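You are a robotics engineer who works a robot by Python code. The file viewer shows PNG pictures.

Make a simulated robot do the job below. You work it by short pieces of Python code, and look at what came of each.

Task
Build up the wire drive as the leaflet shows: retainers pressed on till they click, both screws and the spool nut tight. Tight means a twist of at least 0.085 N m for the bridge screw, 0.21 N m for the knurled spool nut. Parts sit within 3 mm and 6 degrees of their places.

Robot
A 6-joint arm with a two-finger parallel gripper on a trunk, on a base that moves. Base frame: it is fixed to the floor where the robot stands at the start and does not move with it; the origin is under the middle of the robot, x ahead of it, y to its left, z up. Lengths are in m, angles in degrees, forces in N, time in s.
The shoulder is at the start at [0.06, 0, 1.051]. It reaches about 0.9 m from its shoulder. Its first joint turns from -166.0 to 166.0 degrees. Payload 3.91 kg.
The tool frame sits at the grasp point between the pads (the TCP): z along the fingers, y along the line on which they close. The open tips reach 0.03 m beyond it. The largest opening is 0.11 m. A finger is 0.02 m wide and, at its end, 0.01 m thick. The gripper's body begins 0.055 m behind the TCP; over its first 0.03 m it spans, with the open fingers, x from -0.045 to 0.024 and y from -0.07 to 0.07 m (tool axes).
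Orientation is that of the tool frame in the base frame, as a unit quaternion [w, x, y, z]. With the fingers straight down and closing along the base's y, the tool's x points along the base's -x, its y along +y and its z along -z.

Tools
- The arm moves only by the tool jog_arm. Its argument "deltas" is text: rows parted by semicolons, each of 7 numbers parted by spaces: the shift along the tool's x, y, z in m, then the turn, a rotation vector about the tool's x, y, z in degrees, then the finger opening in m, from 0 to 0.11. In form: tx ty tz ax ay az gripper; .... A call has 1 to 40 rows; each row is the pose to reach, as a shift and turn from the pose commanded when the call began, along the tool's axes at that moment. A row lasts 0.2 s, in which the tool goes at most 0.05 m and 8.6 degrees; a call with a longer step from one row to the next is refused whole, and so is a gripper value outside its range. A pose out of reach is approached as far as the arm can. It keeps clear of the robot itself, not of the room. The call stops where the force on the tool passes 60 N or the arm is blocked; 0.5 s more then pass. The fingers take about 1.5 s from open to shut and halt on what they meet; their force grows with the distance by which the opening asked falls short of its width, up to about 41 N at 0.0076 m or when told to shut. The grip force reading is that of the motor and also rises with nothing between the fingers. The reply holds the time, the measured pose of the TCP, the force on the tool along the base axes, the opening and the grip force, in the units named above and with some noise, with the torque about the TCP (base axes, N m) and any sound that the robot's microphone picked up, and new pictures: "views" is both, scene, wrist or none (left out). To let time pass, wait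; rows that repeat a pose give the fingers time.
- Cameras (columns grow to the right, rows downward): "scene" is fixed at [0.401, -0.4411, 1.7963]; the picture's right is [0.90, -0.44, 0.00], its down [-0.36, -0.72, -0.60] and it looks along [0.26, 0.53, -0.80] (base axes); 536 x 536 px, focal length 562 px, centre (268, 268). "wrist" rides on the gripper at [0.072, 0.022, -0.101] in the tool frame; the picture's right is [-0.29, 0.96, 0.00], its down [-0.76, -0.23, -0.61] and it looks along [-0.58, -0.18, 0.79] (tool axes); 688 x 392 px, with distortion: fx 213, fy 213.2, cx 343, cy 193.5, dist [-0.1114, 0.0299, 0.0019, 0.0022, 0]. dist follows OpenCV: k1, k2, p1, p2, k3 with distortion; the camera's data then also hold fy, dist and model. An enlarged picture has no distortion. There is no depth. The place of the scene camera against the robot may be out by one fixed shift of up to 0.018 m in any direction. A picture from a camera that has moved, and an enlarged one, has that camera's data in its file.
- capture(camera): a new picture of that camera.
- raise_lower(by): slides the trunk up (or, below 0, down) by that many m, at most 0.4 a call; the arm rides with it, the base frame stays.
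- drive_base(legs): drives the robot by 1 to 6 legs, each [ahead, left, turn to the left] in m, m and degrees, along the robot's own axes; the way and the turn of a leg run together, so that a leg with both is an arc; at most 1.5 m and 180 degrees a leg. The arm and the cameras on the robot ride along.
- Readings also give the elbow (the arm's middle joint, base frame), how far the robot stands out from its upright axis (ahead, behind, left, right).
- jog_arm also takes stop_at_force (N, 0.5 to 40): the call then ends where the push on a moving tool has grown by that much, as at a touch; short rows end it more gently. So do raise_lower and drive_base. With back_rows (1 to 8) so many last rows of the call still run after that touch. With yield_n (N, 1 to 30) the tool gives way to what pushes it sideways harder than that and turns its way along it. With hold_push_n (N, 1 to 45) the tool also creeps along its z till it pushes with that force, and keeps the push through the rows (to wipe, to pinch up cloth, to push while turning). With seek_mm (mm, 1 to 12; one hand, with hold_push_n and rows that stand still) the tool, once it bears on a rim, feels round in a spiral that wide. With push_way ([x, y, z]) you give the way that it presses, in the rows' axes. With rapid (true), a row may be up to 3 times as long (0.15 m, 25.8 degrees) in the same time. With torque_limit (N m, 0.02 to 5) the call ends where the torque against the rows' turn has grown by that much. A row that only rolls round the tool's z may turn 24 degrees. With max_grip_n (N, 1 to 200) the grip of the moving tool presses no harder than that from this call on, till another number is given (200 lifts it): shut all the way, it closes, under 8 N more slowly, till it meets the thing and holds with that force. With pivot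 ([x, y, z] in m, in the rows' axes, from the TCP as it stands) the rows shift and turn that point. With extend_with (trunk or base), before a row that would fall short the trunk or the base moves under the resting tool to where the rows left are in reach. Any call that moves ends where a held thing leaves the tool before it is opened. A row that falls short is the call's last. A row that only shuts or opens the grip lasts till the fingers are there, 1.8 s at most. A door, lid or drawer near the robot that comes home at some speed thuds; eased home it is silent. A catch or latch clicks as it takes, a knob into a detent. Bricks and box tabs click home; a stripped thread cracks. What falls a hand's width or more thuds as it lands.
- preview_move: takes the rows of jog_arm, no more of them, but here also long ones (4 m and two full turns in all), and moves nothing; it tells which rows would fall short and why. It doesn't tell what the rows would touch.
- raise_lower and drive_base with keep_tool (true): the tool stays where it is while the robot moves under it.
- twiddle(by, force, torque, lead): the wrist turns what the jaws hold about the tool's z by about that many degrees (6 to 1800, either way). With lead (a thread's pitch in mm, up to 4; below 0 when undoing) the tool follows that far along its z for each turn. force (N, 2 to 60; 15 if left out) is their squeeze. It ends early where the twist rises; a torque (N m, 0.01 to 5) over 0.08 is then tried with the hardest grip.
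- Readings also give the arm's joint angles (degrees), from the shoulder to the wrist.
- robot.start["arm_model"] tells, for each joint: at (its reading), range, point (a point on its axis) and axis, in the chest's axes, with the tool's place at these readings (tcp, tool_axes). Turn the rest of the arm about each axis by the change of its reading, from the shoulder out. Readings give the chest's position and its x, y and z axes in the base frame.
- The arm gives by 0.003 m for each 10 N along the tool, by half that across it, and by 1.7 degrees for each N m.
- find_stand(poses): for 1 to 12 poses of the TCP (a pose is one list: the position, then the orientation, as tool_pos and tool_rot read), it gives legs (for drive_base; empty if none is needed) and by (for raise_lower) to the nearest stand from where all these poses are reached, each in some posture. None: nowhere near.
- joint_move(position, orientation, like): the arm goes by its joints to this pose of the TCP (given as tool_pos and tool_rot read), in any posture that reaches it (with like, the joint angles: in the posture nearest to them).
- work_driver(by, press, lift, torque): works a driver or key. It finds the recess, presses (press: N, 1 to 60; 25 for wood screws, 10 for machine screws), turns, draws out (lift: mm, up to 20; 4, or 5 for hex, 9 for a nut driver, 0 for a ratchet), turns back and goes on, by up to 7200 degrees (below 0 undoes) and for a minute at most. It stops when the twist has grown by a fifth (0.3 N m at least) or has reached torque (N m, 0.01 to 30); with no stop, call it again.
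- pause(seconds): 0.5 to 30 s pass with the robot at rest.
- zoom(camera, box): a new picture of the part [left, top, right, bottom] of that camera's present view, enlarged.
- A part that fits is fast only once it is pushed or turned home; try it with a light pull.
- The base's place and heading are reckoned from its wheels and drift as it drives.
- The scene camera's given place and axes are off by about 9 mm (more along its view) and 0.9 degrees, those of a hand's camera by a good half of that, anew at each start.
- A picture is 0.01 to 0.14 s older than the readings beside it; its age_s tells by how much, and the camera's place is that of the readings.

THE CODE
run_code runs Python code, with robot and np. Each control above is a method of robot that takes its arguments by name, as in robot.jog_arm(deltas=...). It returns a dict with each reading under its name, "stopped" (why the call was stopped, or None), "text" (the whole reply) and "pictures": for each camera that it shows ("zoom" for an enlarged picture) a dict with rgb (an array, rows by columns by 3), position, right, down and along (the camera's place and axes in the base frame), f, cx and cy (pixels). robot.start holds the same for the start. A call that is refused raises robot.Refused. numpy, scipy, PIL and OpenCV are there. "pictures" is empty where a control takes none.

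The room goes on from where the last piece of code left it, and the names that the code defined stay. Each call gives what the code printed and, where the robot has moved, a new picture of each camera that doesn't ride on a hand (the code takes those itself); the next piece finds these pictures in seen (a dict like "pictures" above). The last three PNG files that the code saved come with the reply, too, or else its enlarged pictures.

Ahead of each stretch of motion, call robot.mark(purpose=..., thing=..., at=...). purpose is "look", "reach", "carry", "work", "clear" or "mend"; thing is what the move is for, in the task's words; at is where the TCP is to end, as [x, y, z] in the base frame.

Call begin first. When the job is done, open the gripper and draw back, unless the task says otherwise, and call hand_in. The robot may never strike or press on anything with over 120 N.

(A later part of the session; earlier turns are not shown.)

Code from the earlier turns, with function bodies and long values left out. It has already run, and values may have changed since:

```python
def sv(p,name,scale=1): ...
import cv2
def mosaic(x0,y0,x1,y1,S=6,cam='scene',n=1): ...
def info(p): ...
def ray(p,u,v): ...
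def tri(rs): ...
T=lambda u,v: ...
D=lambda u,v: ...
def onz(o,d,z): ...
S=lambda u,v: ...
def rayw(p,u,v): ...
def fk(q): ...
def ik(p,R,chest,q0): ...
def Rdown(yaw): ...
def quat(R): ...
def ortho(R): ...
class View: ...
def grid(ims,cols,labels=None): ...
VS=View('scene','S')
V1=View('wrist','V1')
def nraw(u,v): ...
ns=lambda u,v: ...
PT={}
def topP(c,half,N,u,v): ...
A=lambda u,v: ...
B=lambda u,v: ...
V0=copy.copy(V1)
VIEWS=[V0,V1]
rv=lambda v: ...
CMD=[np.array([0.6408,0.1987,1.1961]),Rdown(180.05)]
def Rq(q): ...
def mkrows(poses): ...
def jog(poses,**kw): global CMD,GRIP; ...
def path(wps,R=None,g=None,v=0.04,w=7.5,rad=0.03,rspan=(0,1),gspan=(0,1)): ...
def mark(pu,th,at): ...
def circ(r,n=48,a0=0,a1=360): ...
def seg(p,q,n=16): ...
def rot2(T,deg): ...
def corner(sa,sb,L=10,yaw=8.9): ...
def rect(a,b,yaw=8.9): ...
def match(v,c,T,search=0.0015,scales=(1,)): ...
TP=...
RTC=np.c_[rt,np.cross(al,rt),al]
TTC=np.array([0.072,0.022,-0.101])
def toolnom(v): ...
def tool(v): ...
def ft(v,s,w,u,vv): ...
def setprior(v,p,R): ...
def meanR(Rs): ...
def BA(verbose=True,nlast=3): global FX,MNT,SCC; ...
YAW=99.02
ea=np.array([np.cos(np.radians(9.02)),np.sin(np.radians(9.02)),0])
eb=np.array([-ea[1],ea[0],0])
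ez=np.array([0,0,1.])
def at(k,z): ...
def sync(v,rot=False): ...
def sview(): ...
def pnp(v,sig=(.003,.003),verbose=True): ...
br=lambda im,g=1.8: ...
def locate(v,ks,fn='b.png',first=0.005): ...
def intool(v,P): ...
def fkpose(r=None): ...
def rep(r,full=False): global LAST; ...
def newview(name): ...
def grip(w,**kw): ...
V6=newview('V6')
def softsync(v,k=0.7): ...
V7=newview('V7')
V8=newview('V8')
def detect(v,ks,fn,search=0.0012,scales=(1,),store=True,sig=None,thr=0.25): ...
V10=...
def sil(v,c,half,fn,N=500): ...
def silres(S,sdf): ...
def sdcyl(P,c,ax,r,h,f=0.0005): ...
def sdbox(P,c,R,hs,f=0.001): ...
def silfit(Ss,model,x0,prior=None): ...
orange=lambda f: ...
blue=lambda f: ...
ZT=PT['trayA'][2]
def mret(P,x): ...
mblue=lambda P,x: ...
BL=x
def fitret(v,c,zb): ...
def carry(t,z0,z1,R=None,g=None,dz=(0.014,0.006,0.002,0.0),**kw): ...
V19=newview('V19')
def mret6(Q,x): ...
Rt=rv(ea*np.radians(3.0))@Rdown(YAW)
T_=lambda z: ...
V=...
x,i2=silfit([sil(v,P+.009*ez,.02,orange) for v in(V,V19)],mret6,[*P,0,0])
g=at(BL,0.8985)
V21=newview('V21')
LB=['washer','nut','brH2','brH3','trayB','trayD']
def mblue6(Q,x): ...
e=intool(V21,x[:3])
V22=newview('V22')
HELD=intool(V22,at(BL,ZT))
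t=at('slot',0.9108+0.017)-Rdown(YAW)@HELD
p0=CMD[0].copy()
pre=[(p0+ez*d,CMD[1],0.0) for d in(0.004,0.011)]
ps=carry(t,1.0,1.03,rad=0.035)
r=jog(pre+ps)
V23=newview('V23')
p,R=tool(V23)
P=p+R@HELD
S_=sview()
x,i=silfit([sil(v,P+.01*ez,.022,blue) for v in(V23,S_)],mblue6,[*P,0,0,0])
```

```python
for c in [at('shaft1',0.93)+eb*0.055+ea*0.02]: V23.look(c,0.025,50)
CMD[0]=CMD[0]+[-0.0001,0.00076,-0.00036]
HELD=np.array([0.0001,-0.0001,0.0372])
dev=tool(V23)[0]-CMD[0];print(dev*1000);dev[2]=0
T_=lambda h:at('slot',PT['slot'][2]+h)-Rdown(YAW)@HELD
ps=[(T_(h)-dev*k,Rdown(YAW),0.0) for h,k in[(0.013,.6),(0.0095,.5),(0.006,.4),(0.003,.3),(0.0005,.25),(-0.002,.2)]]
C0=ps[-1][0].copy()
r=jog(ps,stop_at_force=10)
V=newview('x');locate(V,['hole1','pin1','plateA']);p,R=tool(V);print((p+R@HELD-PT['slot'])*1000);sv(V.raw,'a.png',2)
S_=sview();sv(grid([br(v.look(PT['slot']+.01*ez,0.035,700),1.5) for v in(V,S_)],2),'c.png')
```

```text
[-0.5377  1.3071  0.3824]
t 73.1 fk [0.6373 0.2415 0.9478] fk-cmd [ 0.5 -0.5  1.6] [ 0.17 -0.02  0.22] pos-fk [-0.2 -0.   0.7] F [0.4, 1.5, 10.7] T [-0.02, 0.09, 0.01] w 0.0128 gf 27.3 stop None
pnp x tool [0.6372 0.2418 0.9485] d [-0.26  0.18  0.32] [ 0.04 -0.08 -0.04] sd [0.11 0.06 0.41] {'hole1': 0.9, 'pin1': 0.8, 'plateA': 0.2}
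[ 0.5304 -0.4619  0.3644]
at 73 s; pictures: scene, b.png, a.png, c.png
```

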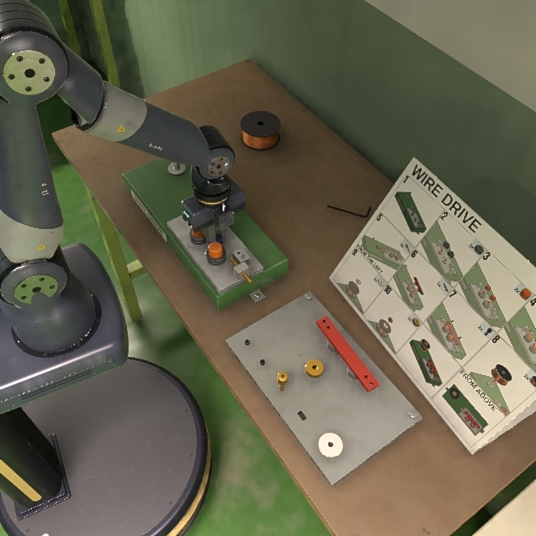

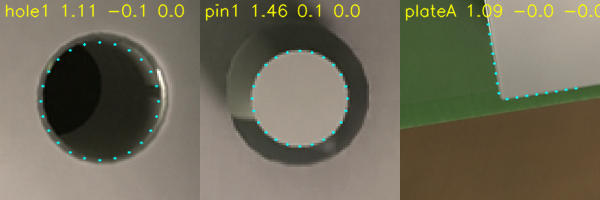

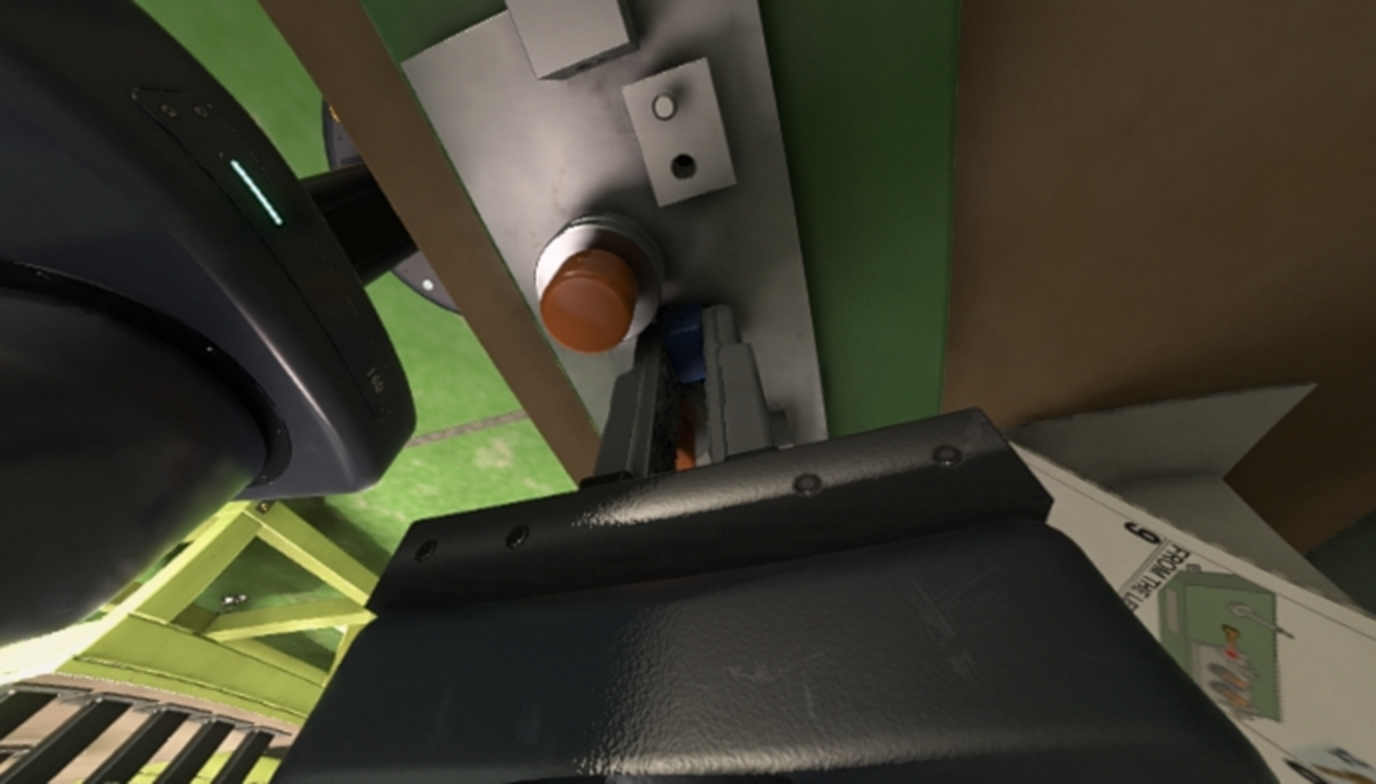

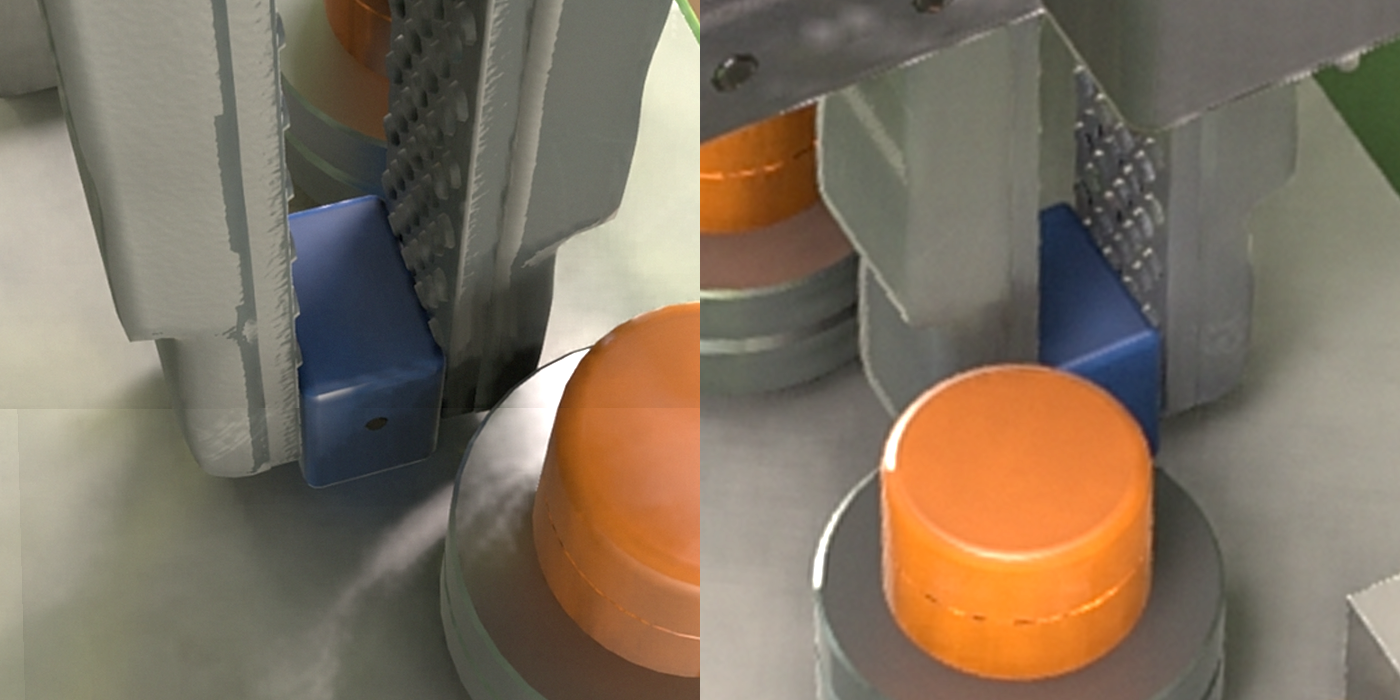

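```python
brassm=lambda f:((f[...,0]-f[...,2])/(f.sum(2)+10)>0.2)&((f[...,1]-f[...,2])/(f.sum(2)+10)>0.13)
def mbr(Q,x):
    ax=rv([x[3]*50,x[4]*50,0])@-ez;return np.minimum(sdcyl(Q,x[:3],ax,x[5],x[6],0.0008),sdcyl(Q,x[:3],ax,x[7],x[2]-ZT,0.0001))
x,i=silfit([sil(v,PT['brass']-.025*ez,.035,brassm,600) for v in(VS,V1,V8,V10)],mbr,[*PT['brass'],0,0,.009,.02,.004]);print(x*1000,np.degrees(x[3:5]*50),PT['brass']);BR=x
sv(grid(i,4),'a.png')
AB=lambda P:np.array([P@ea,P@eb,P[2]]);W_=lambda a,b,z:ea*a+eb*b+ez*z
for k in('plateA','plateB','plateC','slot','shaft1','shaft2','hole1','hole2','pin1','pin2','spindle'): print(k,AB(PT[k]))
aw=AB(PT['slot'])[0];bE=AB(PT['plateA'])[1]
ims=[]
for v in(VS,V1,V6,V7,V23):
    ims.append(br(v.top(W_(aw,bE-0.01,0.935),0.02,400,-eb,-ea),1.3))
for v in(VS,V0,V1):
    ims.append(br(v.top(W_(aw,bE-0.02,0.9228),0.02,400,ea,-ez),1.6))
for im in ims: im[200,::4]=255;im[::4,200]=255
sv(grid(ims,4),'b.png')
sv(S_.look(V.t,0.07,700),'c.png')
```

```text
[626.7055 -72.5205 911.9835   0.0839   0.0575   8.7563  18.6348   3.6207] [0.2403 0.1649] [ 0.6267 -0.0724  0.9122]
plateA [0.6119 0.2473 0.9109]
plateB [0.6122 0.0398 0.9109]
plateC [0.7116 0.2475 0.9109]
slot [0.6667 0.1396 0.9109]
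shaft1 [0.6463 0.1714 0.9401]
shaft2 [0.6464 0.1076 0.9401]
hole1 [0.6824 0.1975 0.933 ]
hole2 [0.6825 0.0818 0.933 ]
pin1 [0.6824 0.2123 0.9421]
pin2 [0.6826 0.0668 0.9421]
spindle [0.7112 0.3832 0.9631]
at 73 s; pictures: a.png, b.png, c.png
```

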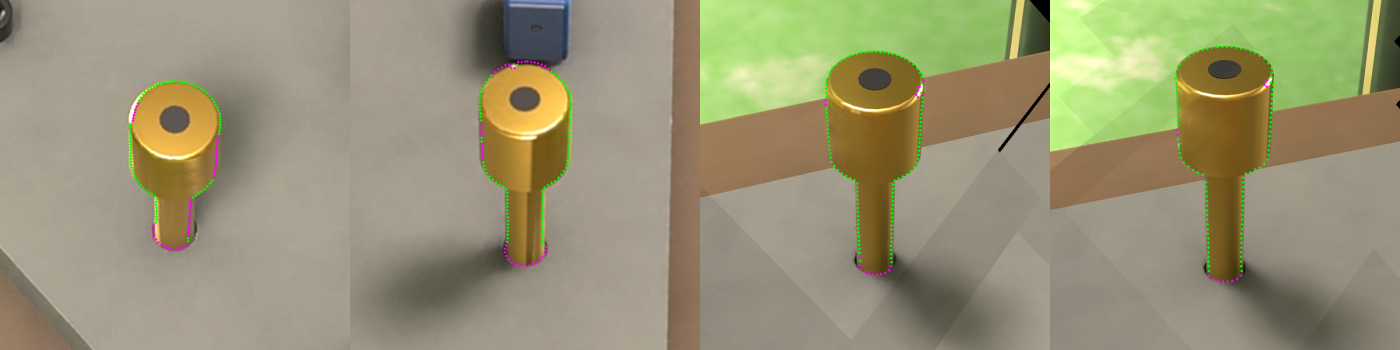

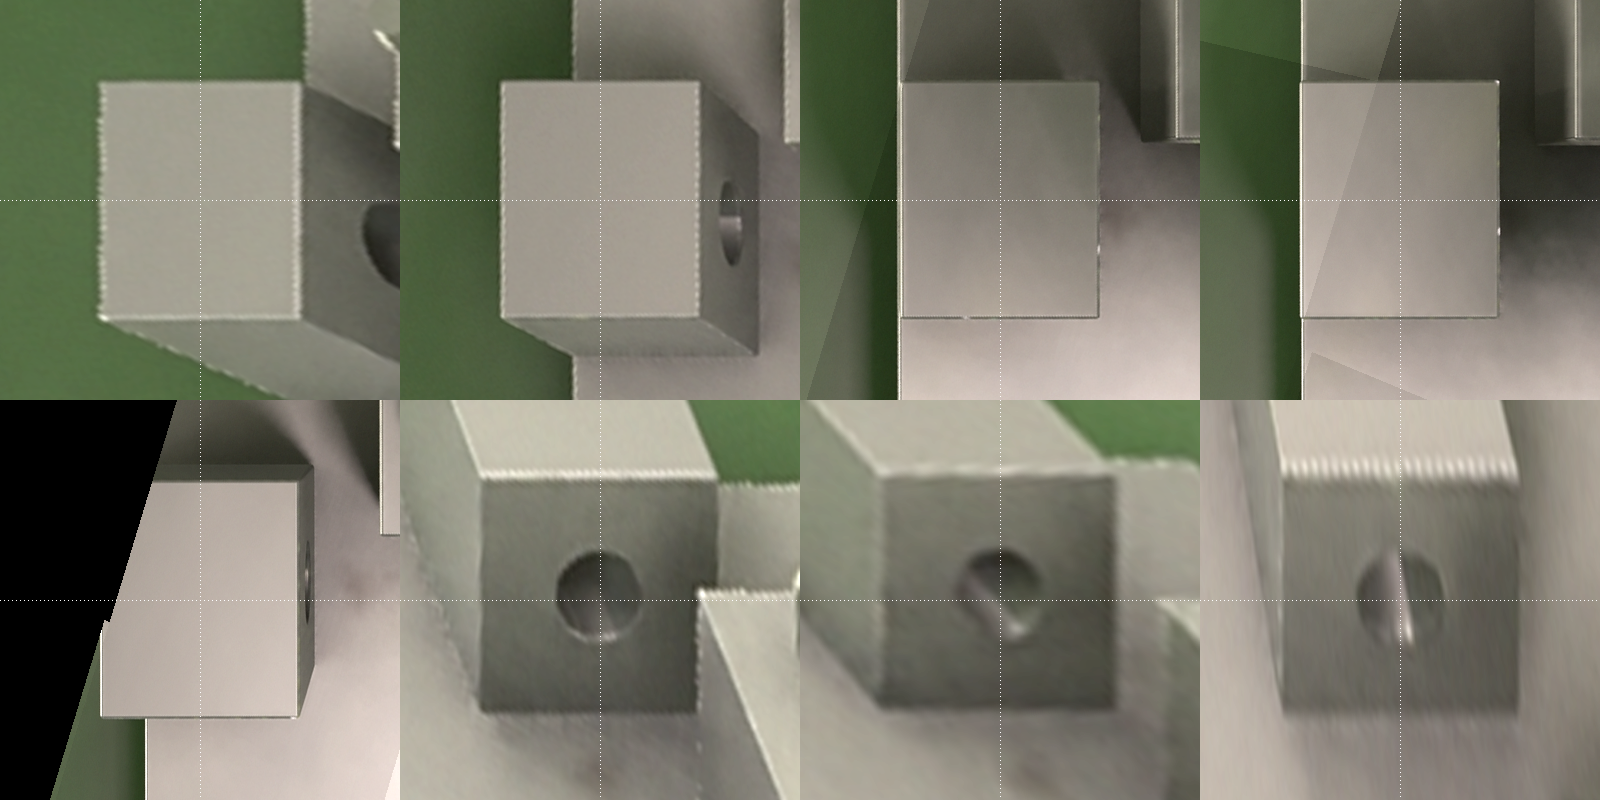

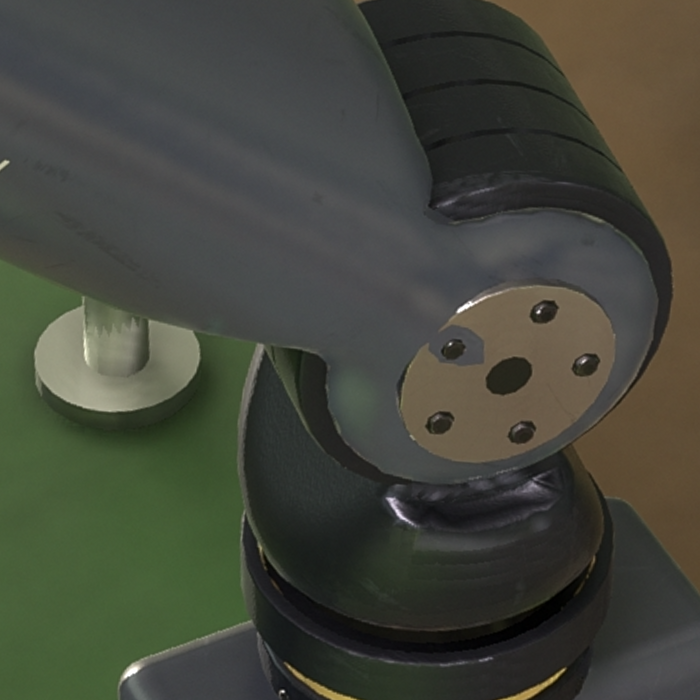

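```python
PT['inlet']=W_(aw,0.2374,0.935);TP['inlet']=rect(23.6,19.8)
for v in(VS,V1,V6,V7): detect(v,['inlet'],None,0.0008,sig=0.0002 if v is VS else 0.0007)
BA();print(AB(PT['inlet']))
Rtilt=lambda yaw,th:Rdown(yaw)@rv([0,np.radians(th),0])
PSI=62;chest=np.array([0.2448,0.2269,1.0503])
dT=np.array([-np.sin(np.radians(PSI)),0,np.cos(np.radians(PSI))]);topT=np.array([0,0,.022])-dT*0.0035
for y in(99,80,65,50):
    R=Rtilt(y,PSI);print(y,PT['brass']-R@topT,ik(PT['brass']-R@topT,R,chest,LAST['joint angles']))
HOLE=W_(aw,0.2473,0.9231);RI=Rtilt(YAW,PSI-90)
for d in(0.075,0.0185): print(HOLE+eb*d-RI@topT,ik(HOLE+eb*d-RI@topT,RI,chest,LAST['joint angles']))
def clear_spindle(p,R):
    q=R.T@(PT['spindle']-p)
    return np.round(1000*np.array([sdbox(q,np.array([0,0,-.095]),np.eye(3),np.array([.026,.075,.04])),np.linalg.norm(q-(TTC-RTC[:,2]*.012))-.025])-4,1)
for d in(0.09,0.075,0.06,0.04,0.0185): print(d,clear_spindle(HOLE+eb*d-RI@topT,RI))
```

```text
S 33 rms 0.55 {} 
V19 6 rms 0.32 {} [-0.3  0.2 -0.2  0.3  0.2 -0.2]
V20 6 rms 0.25 {} [ 0.4 -0.2 -0.2 -0.2 -0.2  0. ]
V21 5 rms 0.65 {} [-0.2  0.2  0.1  0.3 -0.1  1. ]
MNT [-0.7 -0.3 -5.8  9.  -6.5 -4.8] +- [0.1 0.4 0.7 0.9 0.8 0.8] SCC [  5.7   0.3 -14.4   0.8 -16.9   9.4] FX [ 9.6431  0.4967 30.0638] pt sd [0.2 0.3 0.8]
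[0.6668 0.2375 0.9347]
99 [ 0.6297 -0.0916  0.919 ] (array([ 54.5673,  69.6729,   0.    ,  49.448 ,  26.2904, 117.5258,  26.0151]), np.float64(1.0289938433920132e-07))
80 [ 0.6233 -0.0916  0.919 ] (array([ 59.9285,  64.6561,   0.    ,  60.5127,  36.3097, 106.3659,  33.2664]), np.float64(5.999858723110386e-08))
65 [ 0.6185 -0.09    0.919 ] (array([63.7051, 60.2147,  0.    , 70.5173, 43.8808, 96.4213, 36.5215]), np.float64(3.987396921242345e-08))
50 [ 0.6142 -0.0873  0.919 ] (array([66.864 , 55.6552,  0.    , 81.0847, 52.1226, 86.0604, 37.7925]), np.float64(2.1832741946897312e-08))
[0.6069 0.4296 0.9425] (array([-46.0628,  34.4834,   0.    ,  96.7974, -23.7916,  68.3171, 139.7708]), np.float64(5.436860821485004e-09))
[0.6157 0.3738 0.9425] (array([-39.2946,  30.9618,   0.    , 102.9749, -26.8799,  63.7868, 136.0871]), np.float64(3.571248808763112e-11))
0.09 [14.5 64.8]
0.075 [13.3 52. ]
0.06 [22.2 40. ]
0.04 [39.3 26.4]
0.0185 [58.2 17.3]
at 73 s; pictures: none, as the robot has not moved
```

```python
mark('clear','blue wire guide',CMD[0]);r=grip(0.022)
RP=Rtilt(70,PSI);g=PT['brass']-RP@topT;mark('reach','brass inlet guide',g)
p0=CMD[0].copy();pre=[(p0+ez*d,CMD[1],0.022) for d in(0.006,0.018)]
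CMD[0]=p0+ez*0.018;ps=carry(g,1.04,1.01,RP,0.034,dz=(0.022,0.008,0.002,0.0),gspan=(.2,1),rad=0.04,rspan=(.1,.92));CMD[0]=p0
print(len(ps),robot.preview_move(deltas=mkrows(pre+ps))['text'])
r=jog(pre+ps)
V24=newview('V24');sv(V24.raw,'a.png',2)
PT['tslot']=at(BL,ZT);TP['tslot']=TP['slot']
locate(V24,['brass','nut','s1','s2','trayA','brH0','brH1','brH2','brH3'])
print((intool(V24,PT['brass'])-topT)*1000,r['joint angles'])
```

```text
t 74.5 fk [0.6365 0.2412 0.9474] fk-cmd [-0.3 -0.9  1.2] [0.24 0.09 0.15] pos-fk [ 1.5  1.3 -0.3] F [-0.1, -0.3, -0.6] T [-0.02, -0.02, 0.02] w 0.0218 gf 0.0 stop None
    mean force: [0.27, 0.49, 0.27]
17 every row is in reach
t 79.5 fk [ 0.6185 -0.0903  0.9195] fk-cmd [-1.6  0.4  0.5] [ 0.03 -0.09  0.13] pos-fk [ 0.  -1.3  0.3] F [0.5, -0.3, -0.3] T [0.03, 0.0, -0.01] w 0.034 gf 0.0 stop None
pnp V24 tool [ 0.618  -0.0919  0.9193] d [-0.32 -1.34 -0.32] [ 0.01  0.05 -0.07] sd [0.09 0.11 0.14] {'brass': 0.3, 'nut': 0.1, 's1': 1.3, 's2': 0.9, 'trayA': 1.3, 'brH0': 0.5, 'brH1': 0.0, 'brH2': 0.2, 'brH3': 0.2}
[0.6847 1.543  1.7712] [62.7, 61.6, 0.0, 67.3, 41.2, 99.9, 35.4]
at 80 s; pictures: scene, a.png, b.png
```

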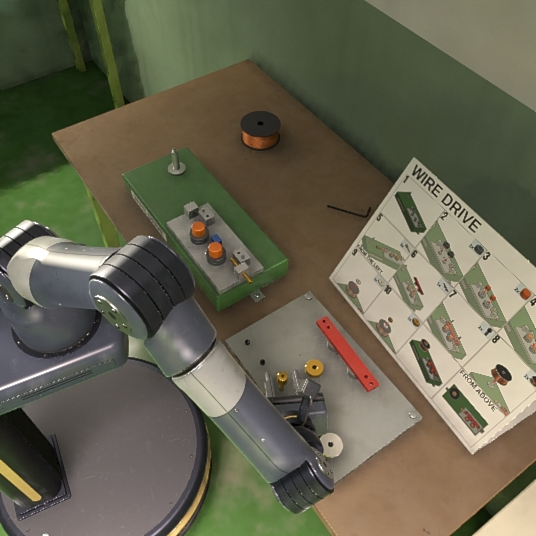

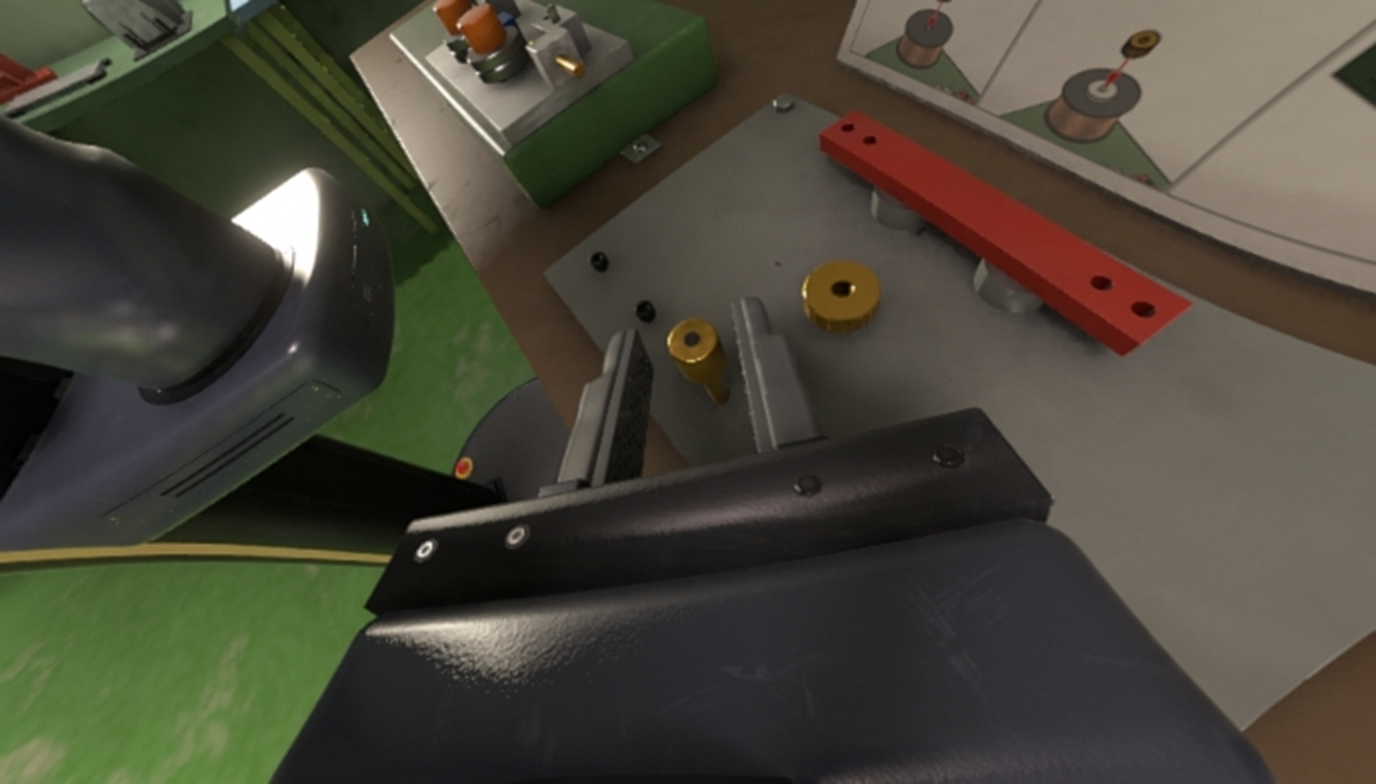

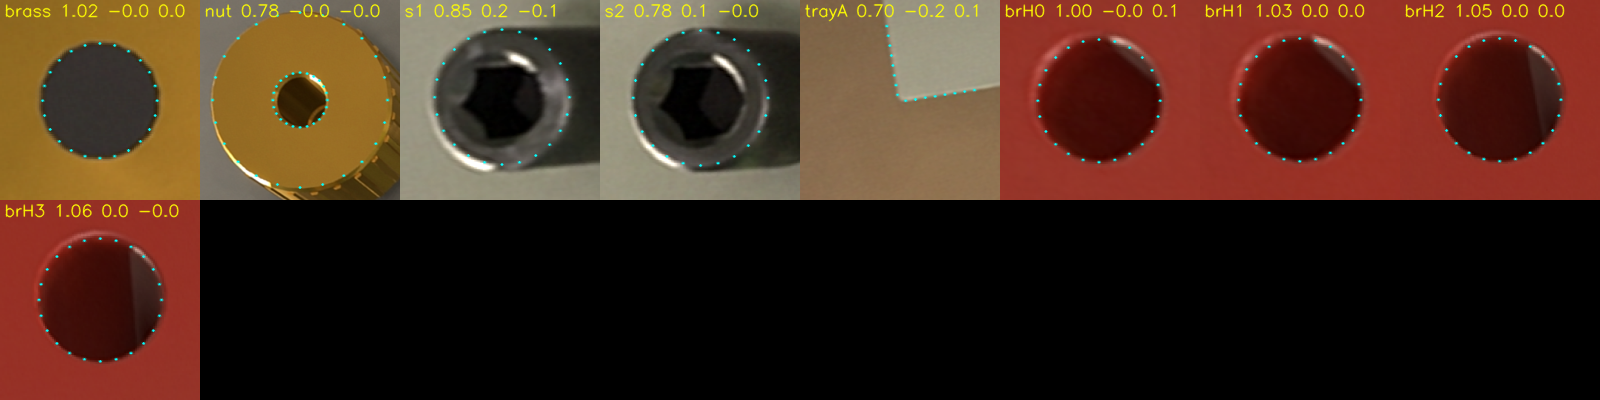

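```python
V24.sig=[.002]*3+[.0015]*3;VIEWS.append(V24)
for y_ in(-0.032,0.032): V24.look((PT['brH1']+PT['brH2'])/2+[0,y_,-0.015],0.03,50)
S_=sview();sv(S_.look(PT['slot']+0.01*ez,0.07,900),'c.png')
g2=g+RP@[0.0005,0.0009,0.0014]
r=jog([(g2,RP,0.028),(g2,RP,0.0)],max_grip_n=40)
V25=newview('V25');sv(V25.raw,'a.png',2)
locate(V25,['nut','s1','s2','trayA','brH0','brH1','brH2','brH3'])
P,sc_,s,o=match(V25,PT['brass'],TP['brass'],0.003);print(sc_,(P-PT['brass'])*1000,(intool(V25,P)-topT)*1000)
topH=intool(V25,P)
```

```text
t 80.2 fk [ 0.6203 -0.0894  0.9196] fk-cmd [-1.1  0.2  0.8] [ 0.07 -0.06  0.06] pos-fk [-0.1 -0.9  0.3] F [0.3, 0.2, 1.9] T [0.02, -0.02, -0.01] w 0.0167 gf 40.9 stop None
pnp V25 tool [ 0.6201 -0.0906  0.9194] d [-0.28 -0.77 -0.32] [-0.02  0.04 -0.01] sd [0.15 0.16 0.16] {'nut': 0.5, 's1': 1.4, 's2': 0.9, 'trayA': 1.0, 'brH0': 0.5, 'brH1': 0.2, 'brH2': 0.1, 'brH3': 0.4}
1.0204872179228424 [-0.2305  0.0678  0.    ] [-0.4208 -0.2254  0.1185]
at 80 s; pictures: scene, c.png, a.png, b.png
```

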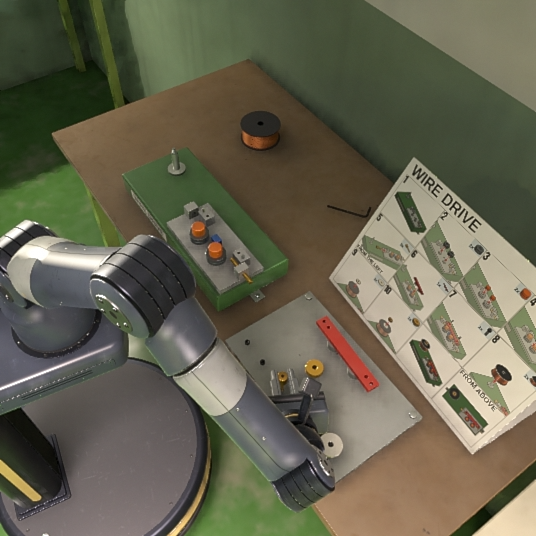

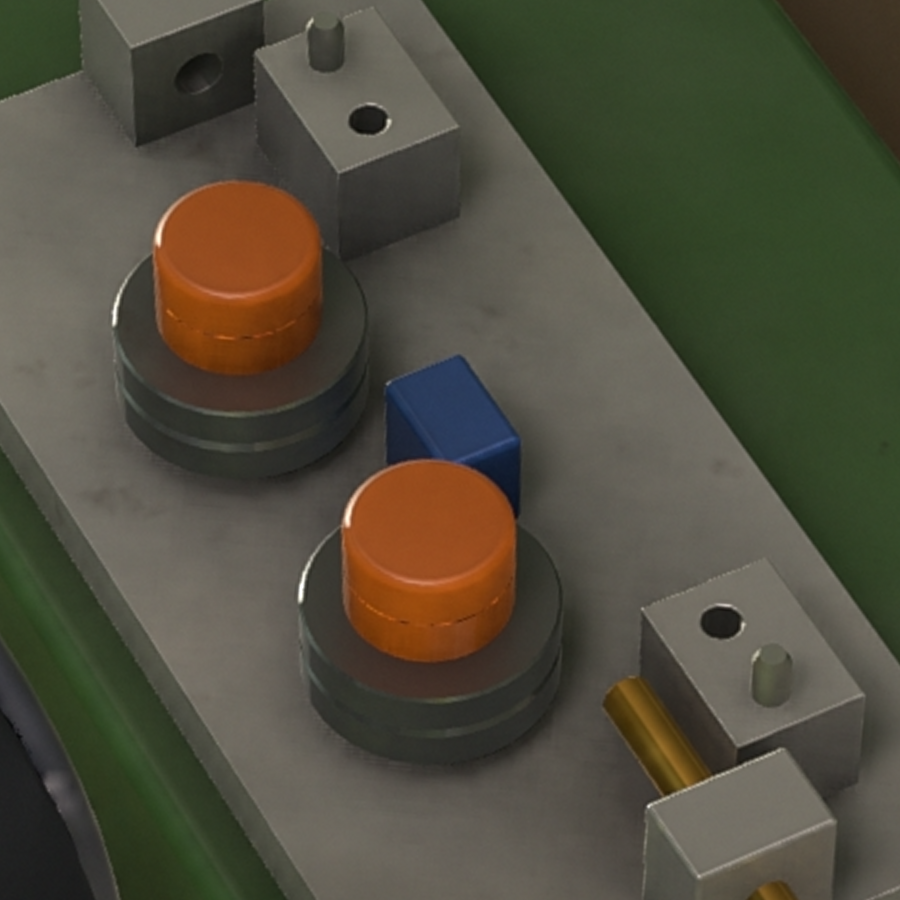

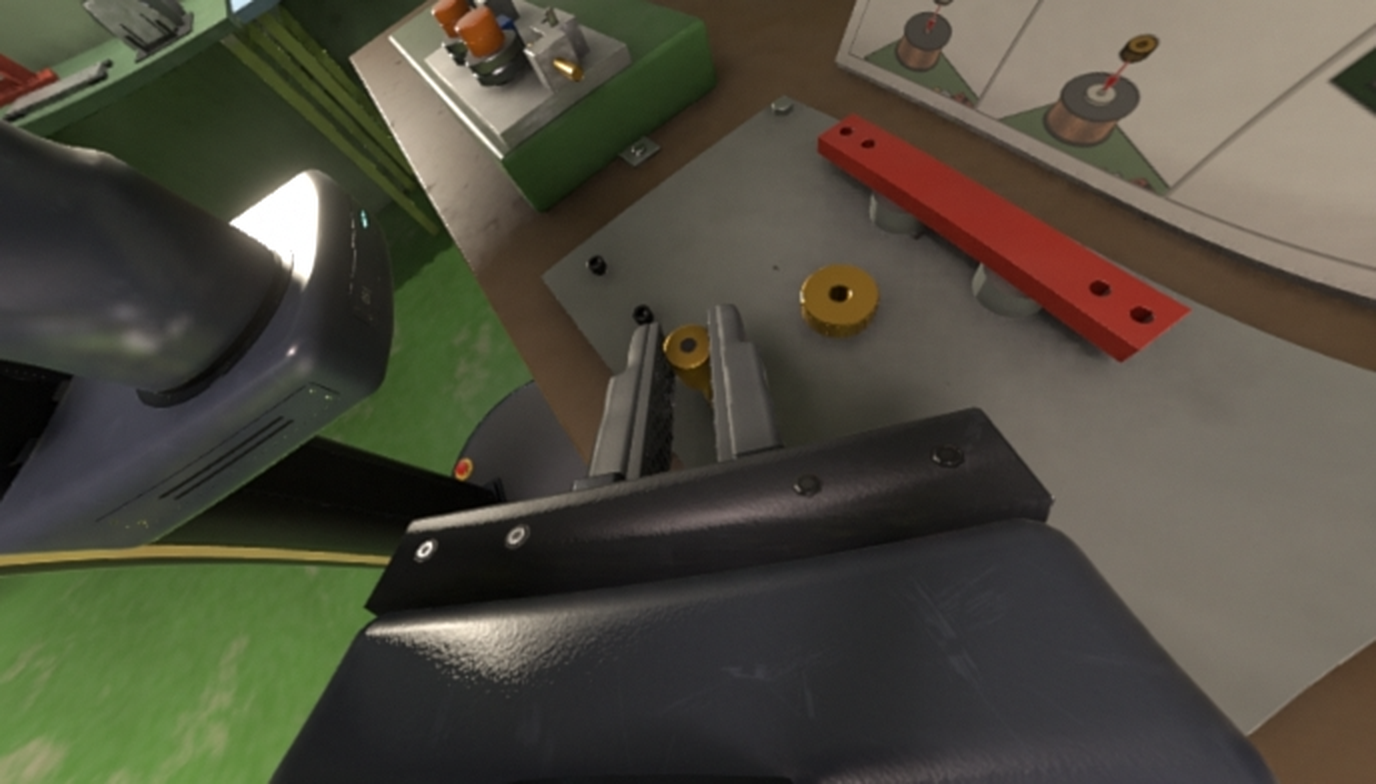

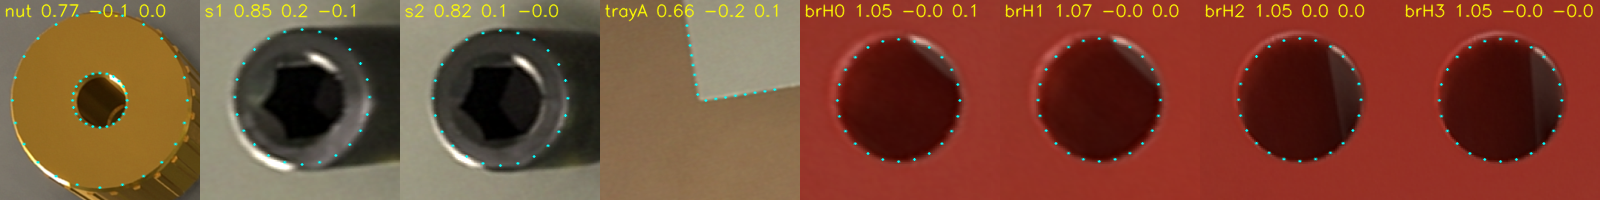

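```python
t=HOLE+eb*0.080-RI@topH
mark('carry','brass inlet guide',HOLE+eb*0.0185-RI@topH)
p0=CMD[0].copy();pre=[(p0+ez*d,CMD[1],0.0) for d in(0.004,0.011,0.021)]
CMD[0]=p0+ez*0.021;ps=carry(t,1.05,1.04,RI,0.0,dz=(0.02,0.008,0.002,0.0),rad=0.05,rspan=(.04,.86));CMD[0]=p0
print(len(ps),robot.preview_move(deltas=mkrows(pre+ps))['text'],np.min([clear_spindle(p,R) for p,R,_ in ps],0))
r=jog(pre+ps)
V26=newview('V26');sv(V26.raw,'a.png',2)
locate(V26,['plateA','plateC','hole1','pin1','inlet','plateB','plateD','hole2'])
p,R=tool(V26);S_=sview();P=p+R@(topH+dT*0.04)
sv(grid([br(v.look(P,0.045,800),1.5) for v in(V26,S_)],2),'c.png')
```

```text
22 every row is in reach [12.2 56.5]
t 86.2 fk [0.606  0.4336 0.9427] fk-cmd [-0.3 -1.4  0.2] [-0.03 -0.15 -0.01] pos-fk [2.1 0.8 0.6] F [0.1, 0.1, -1.5] T [0.0, 0.0, -0.02] w 0.0167 gf 40.7 stop None
pnp V26 tool [0.6067 0.4341 0.9425] d [ 0.33  0.21 -0.26] [0. 0. 0.] sd [0.78 2.66 1.24] {'plateC': 0.0}
at 86 s; pictures: scene, a.png, b.png, c.png
```

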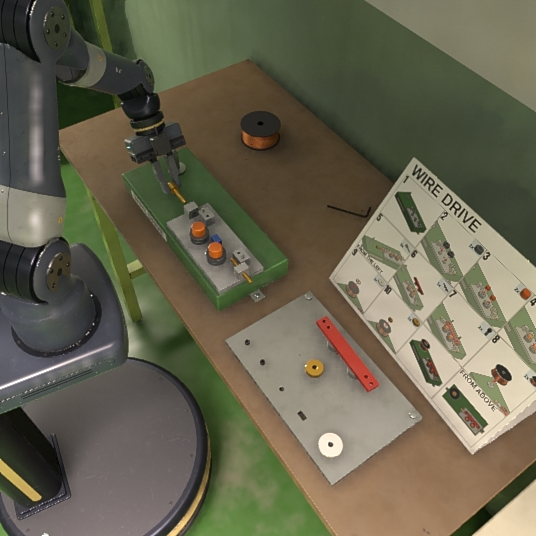

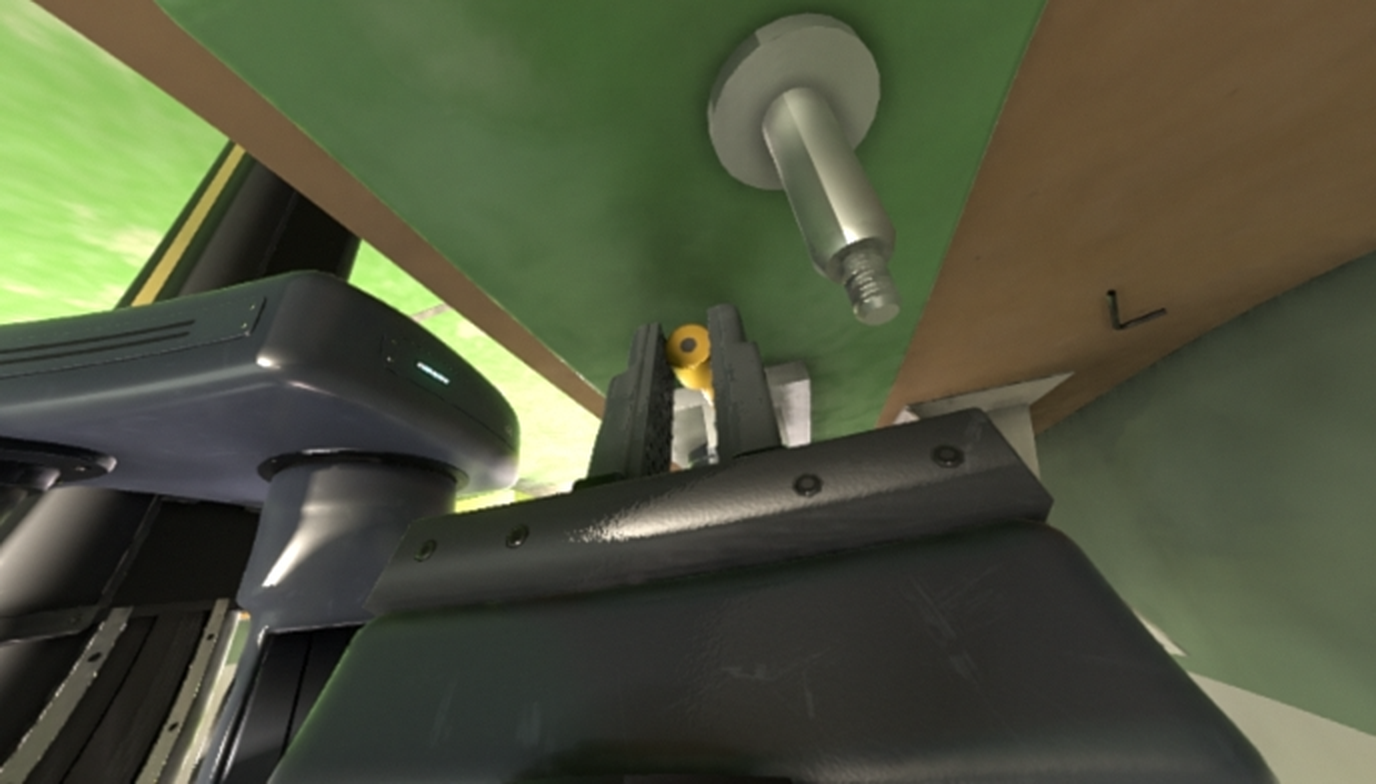

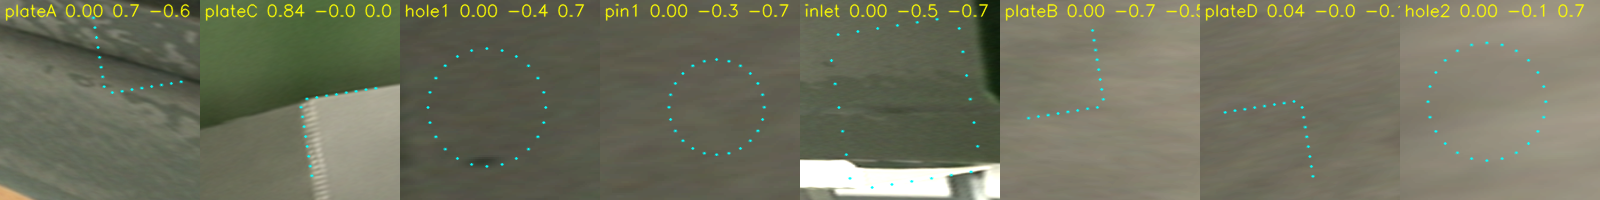

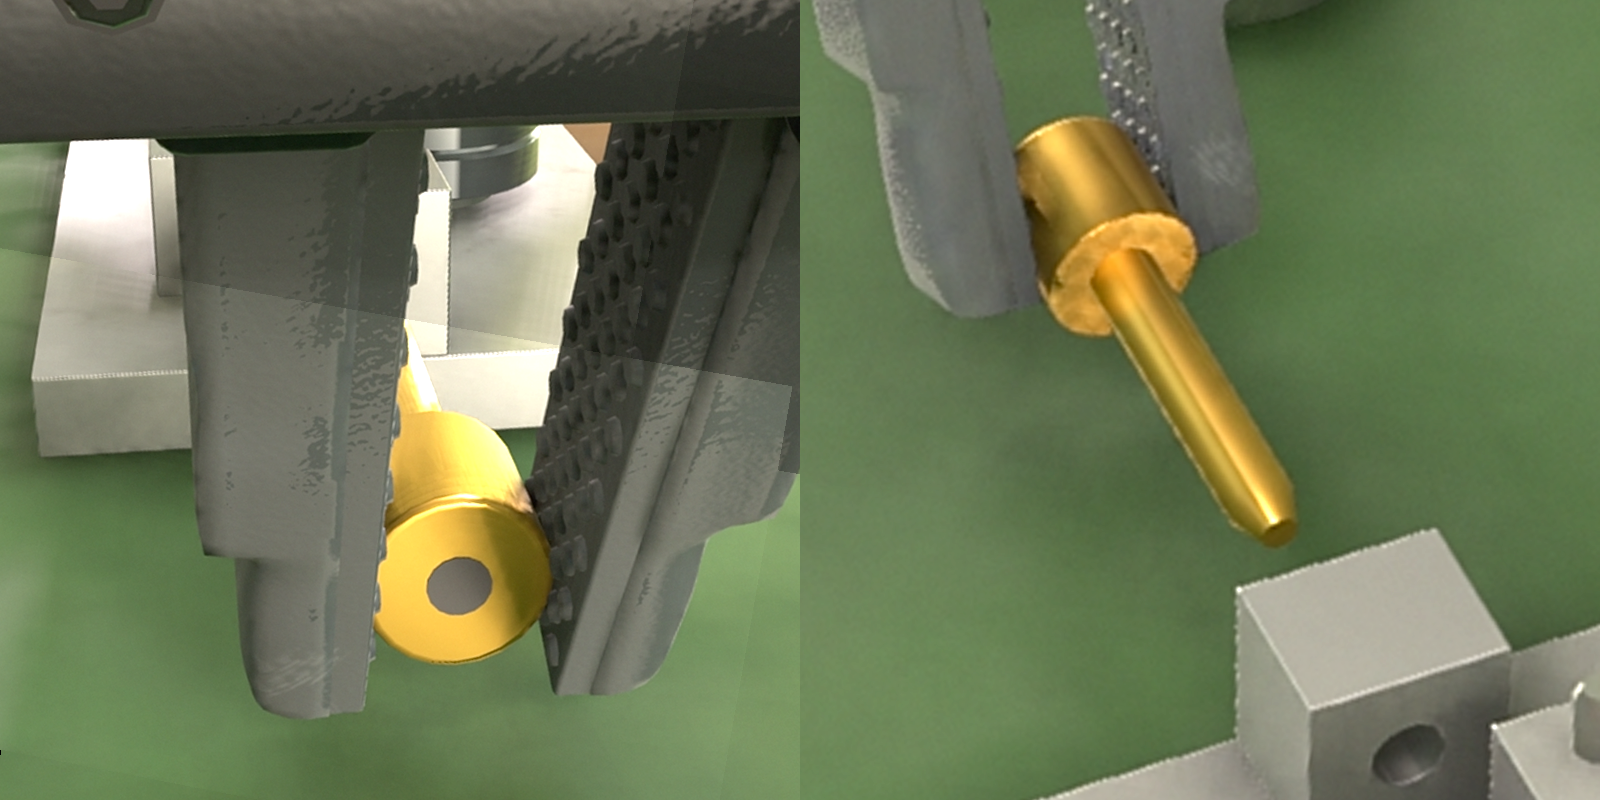

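```python
lastW,lastS=V26.last,S_.last
n_dot=V26.click(460.5,586.5,lastW);n_c1=V26.click(450.5,190.5,lastW);n_c2=V26.click(449.5,354.5,lastW);n_pc=V26.click(33,377.5,lastW)
n_tip=S_.click(479.5,533.5,lastS);n_sh=S_.click(319.5,273.5,lastS)
PT['collar']=at('spindle',0.907);TP['collar']=circ(19.8)
ims=[]
for v in(VS,V1,V26):
    P,sc_,s,o=match(v,PT['collar'],TP['collar'],0.003,np.arange(.95,1.05,.01));print(P,sc_,s);ims.append(o);v.obs['collar']=(v.n(P),0.0003 if v is VS else 0.001)
P,sc_,s,o=match(V26,PT['spindle'],TP['spindle'],0.003,np.arange(.9,1.2,.02));print(P,sc_,s);ims.append(o);V26.obs['spindle']=(V26.n(P),0.001)
V26.obs['plateC']=(n_pc,0.001)
sv(grid(ims,4),'b.png');sv(V26.look(at('spindle',0.94),0.035,900),'c.png')
V26.sig=[.001]*3+[.0012]*3;VIEWS.append(V26);PT.pop('tslot');BA()
print(PT['spindle'],PT['collar'])
def onb(o,d,b): return o+d*(b-o@eb)/(d@eb)
print('corners',AB(onb(*V26.ray(n_c1),.2474)),AB(onb(*V26.ray(n_c2),.2474)))
p,R=tool(V26);top=p+R@topH;d=R@dT;print('top',AB(top),'dir',AB(d),'dot',AB(onb(*V26.ray(n_dot),top@eb)))
for n in(n_sh,n_tip):
    o,dd=S_.ray(n);X,e=tri([(o,dd),(top,d)]);print(AB(X),e,(X-top)@d,AB(onz(o,dd,0.9231)))
print((p-CMD[0])*1000)
```

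```text
[0.6418 0.4888 0.907 ] 0.7170216871928916 1.01
[0.6421 0.4894 0.907 ] 0.8759261273925779 1.0
[0.6419 0.4917 0.907 ] 0.5454920500458775 0.99
[0.6421 0.4915 0.9629] 0.5545000793341205 1.02
S 34 rms 0.53 {} 
V21 5 rms 0.66 {} [-0.2  0.2  0.1  0.3 -0.1  1. ]
V24 9 rms 0.62 {} [-0.2 -1.  -0.3  0.2  0.5 -0.8]
V26 3 rms 0.29 {} [ 0.4  0.4 -0.6  0.2  0.   0.5]
MNT [-0.8 -0.2 -6.1  9.2 -6.2 -4.8] +- [0.1 0.4 0.7 0.8 0.7 0.7] SCC [  5.1   0.5 -14.4   0.8 -17.7   9.4] FX [ 9.6561  0.5503 29.8964] pt sd [0.2 0.3 0.7]
[0.6425 0.4911 0.9624] [0.6425 0.4911 0.9052]
corners [0.6551 0.2474 0.9349] [0.6549 0.2474 0.9113]
top [0.6672 0.3265 0.9229] dir [-0.0006 -1.      0.0018] dot [0.6672 0.3265 0.9228]
[0.667  0.3091 0.9228] [np.float64(0.2), np.float64(0.2)] 0.017382275261338453 [0.6666 0.3088 0.9231]
[0.6672 0.2639 0.923 ] [np.float64(0.0), np.float64(0.0)] 0.06258896513826194 [0.6671 0.2638 0.9231]
[ 0.5887 -0.6843 -0.2511]
at 86 s; pictures: b.png, c.png
```

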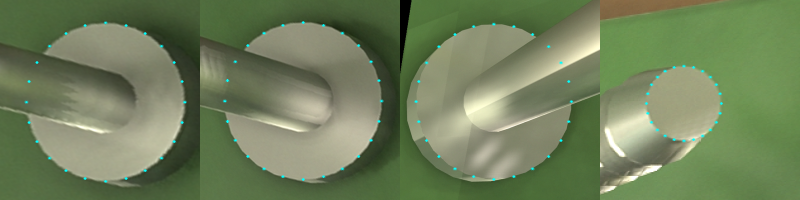

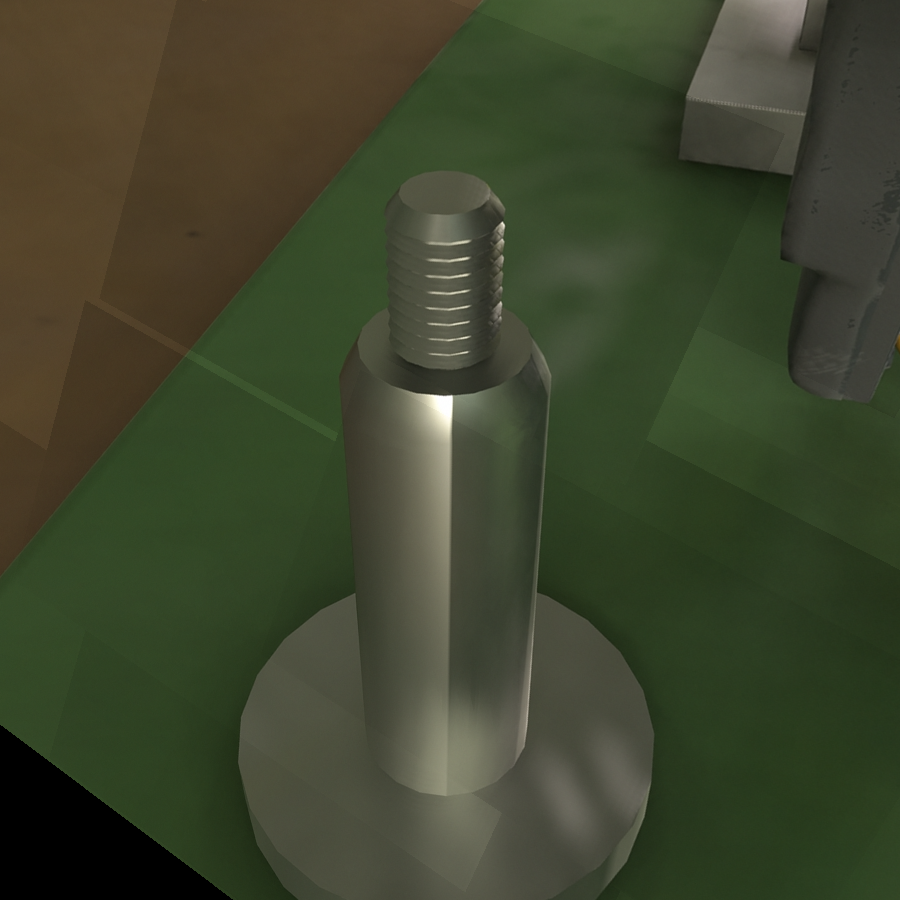

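```python
t=HOLE+eb*(0.0176-0.002)-RI@topH-ea*0.0002
mark('work','brass inlet guide',t)
r=jog(path([t],v=0.005),stop_at_force=14)
V27=newview('V27');sv(V27.raw,'a.png',2)
p,R=tool(V27);S_=sview();P=p+R@(topH+dT*0.03);print(AB(p+R@topH))
sv(grid([br(v.look(P,0.045,800),1.5) for v in(V27,S_)],2),'c.png')
```

```text
t 89.4 fk [0.6149 0.373  0.943 ] fk-cmd [-1.2  1.7  0.6] [ 0.21 -0.2   0.18] pos-fk [1.3 0.9 0.6] F [-0.7, 5.3, 1.6] T [0.06, 0.01, -0.05] w 0.0167 gf 40.9 stop None
[0.666  0.2649 0.9238]
at 89 s; pictures: scene, a.png, c.png
```

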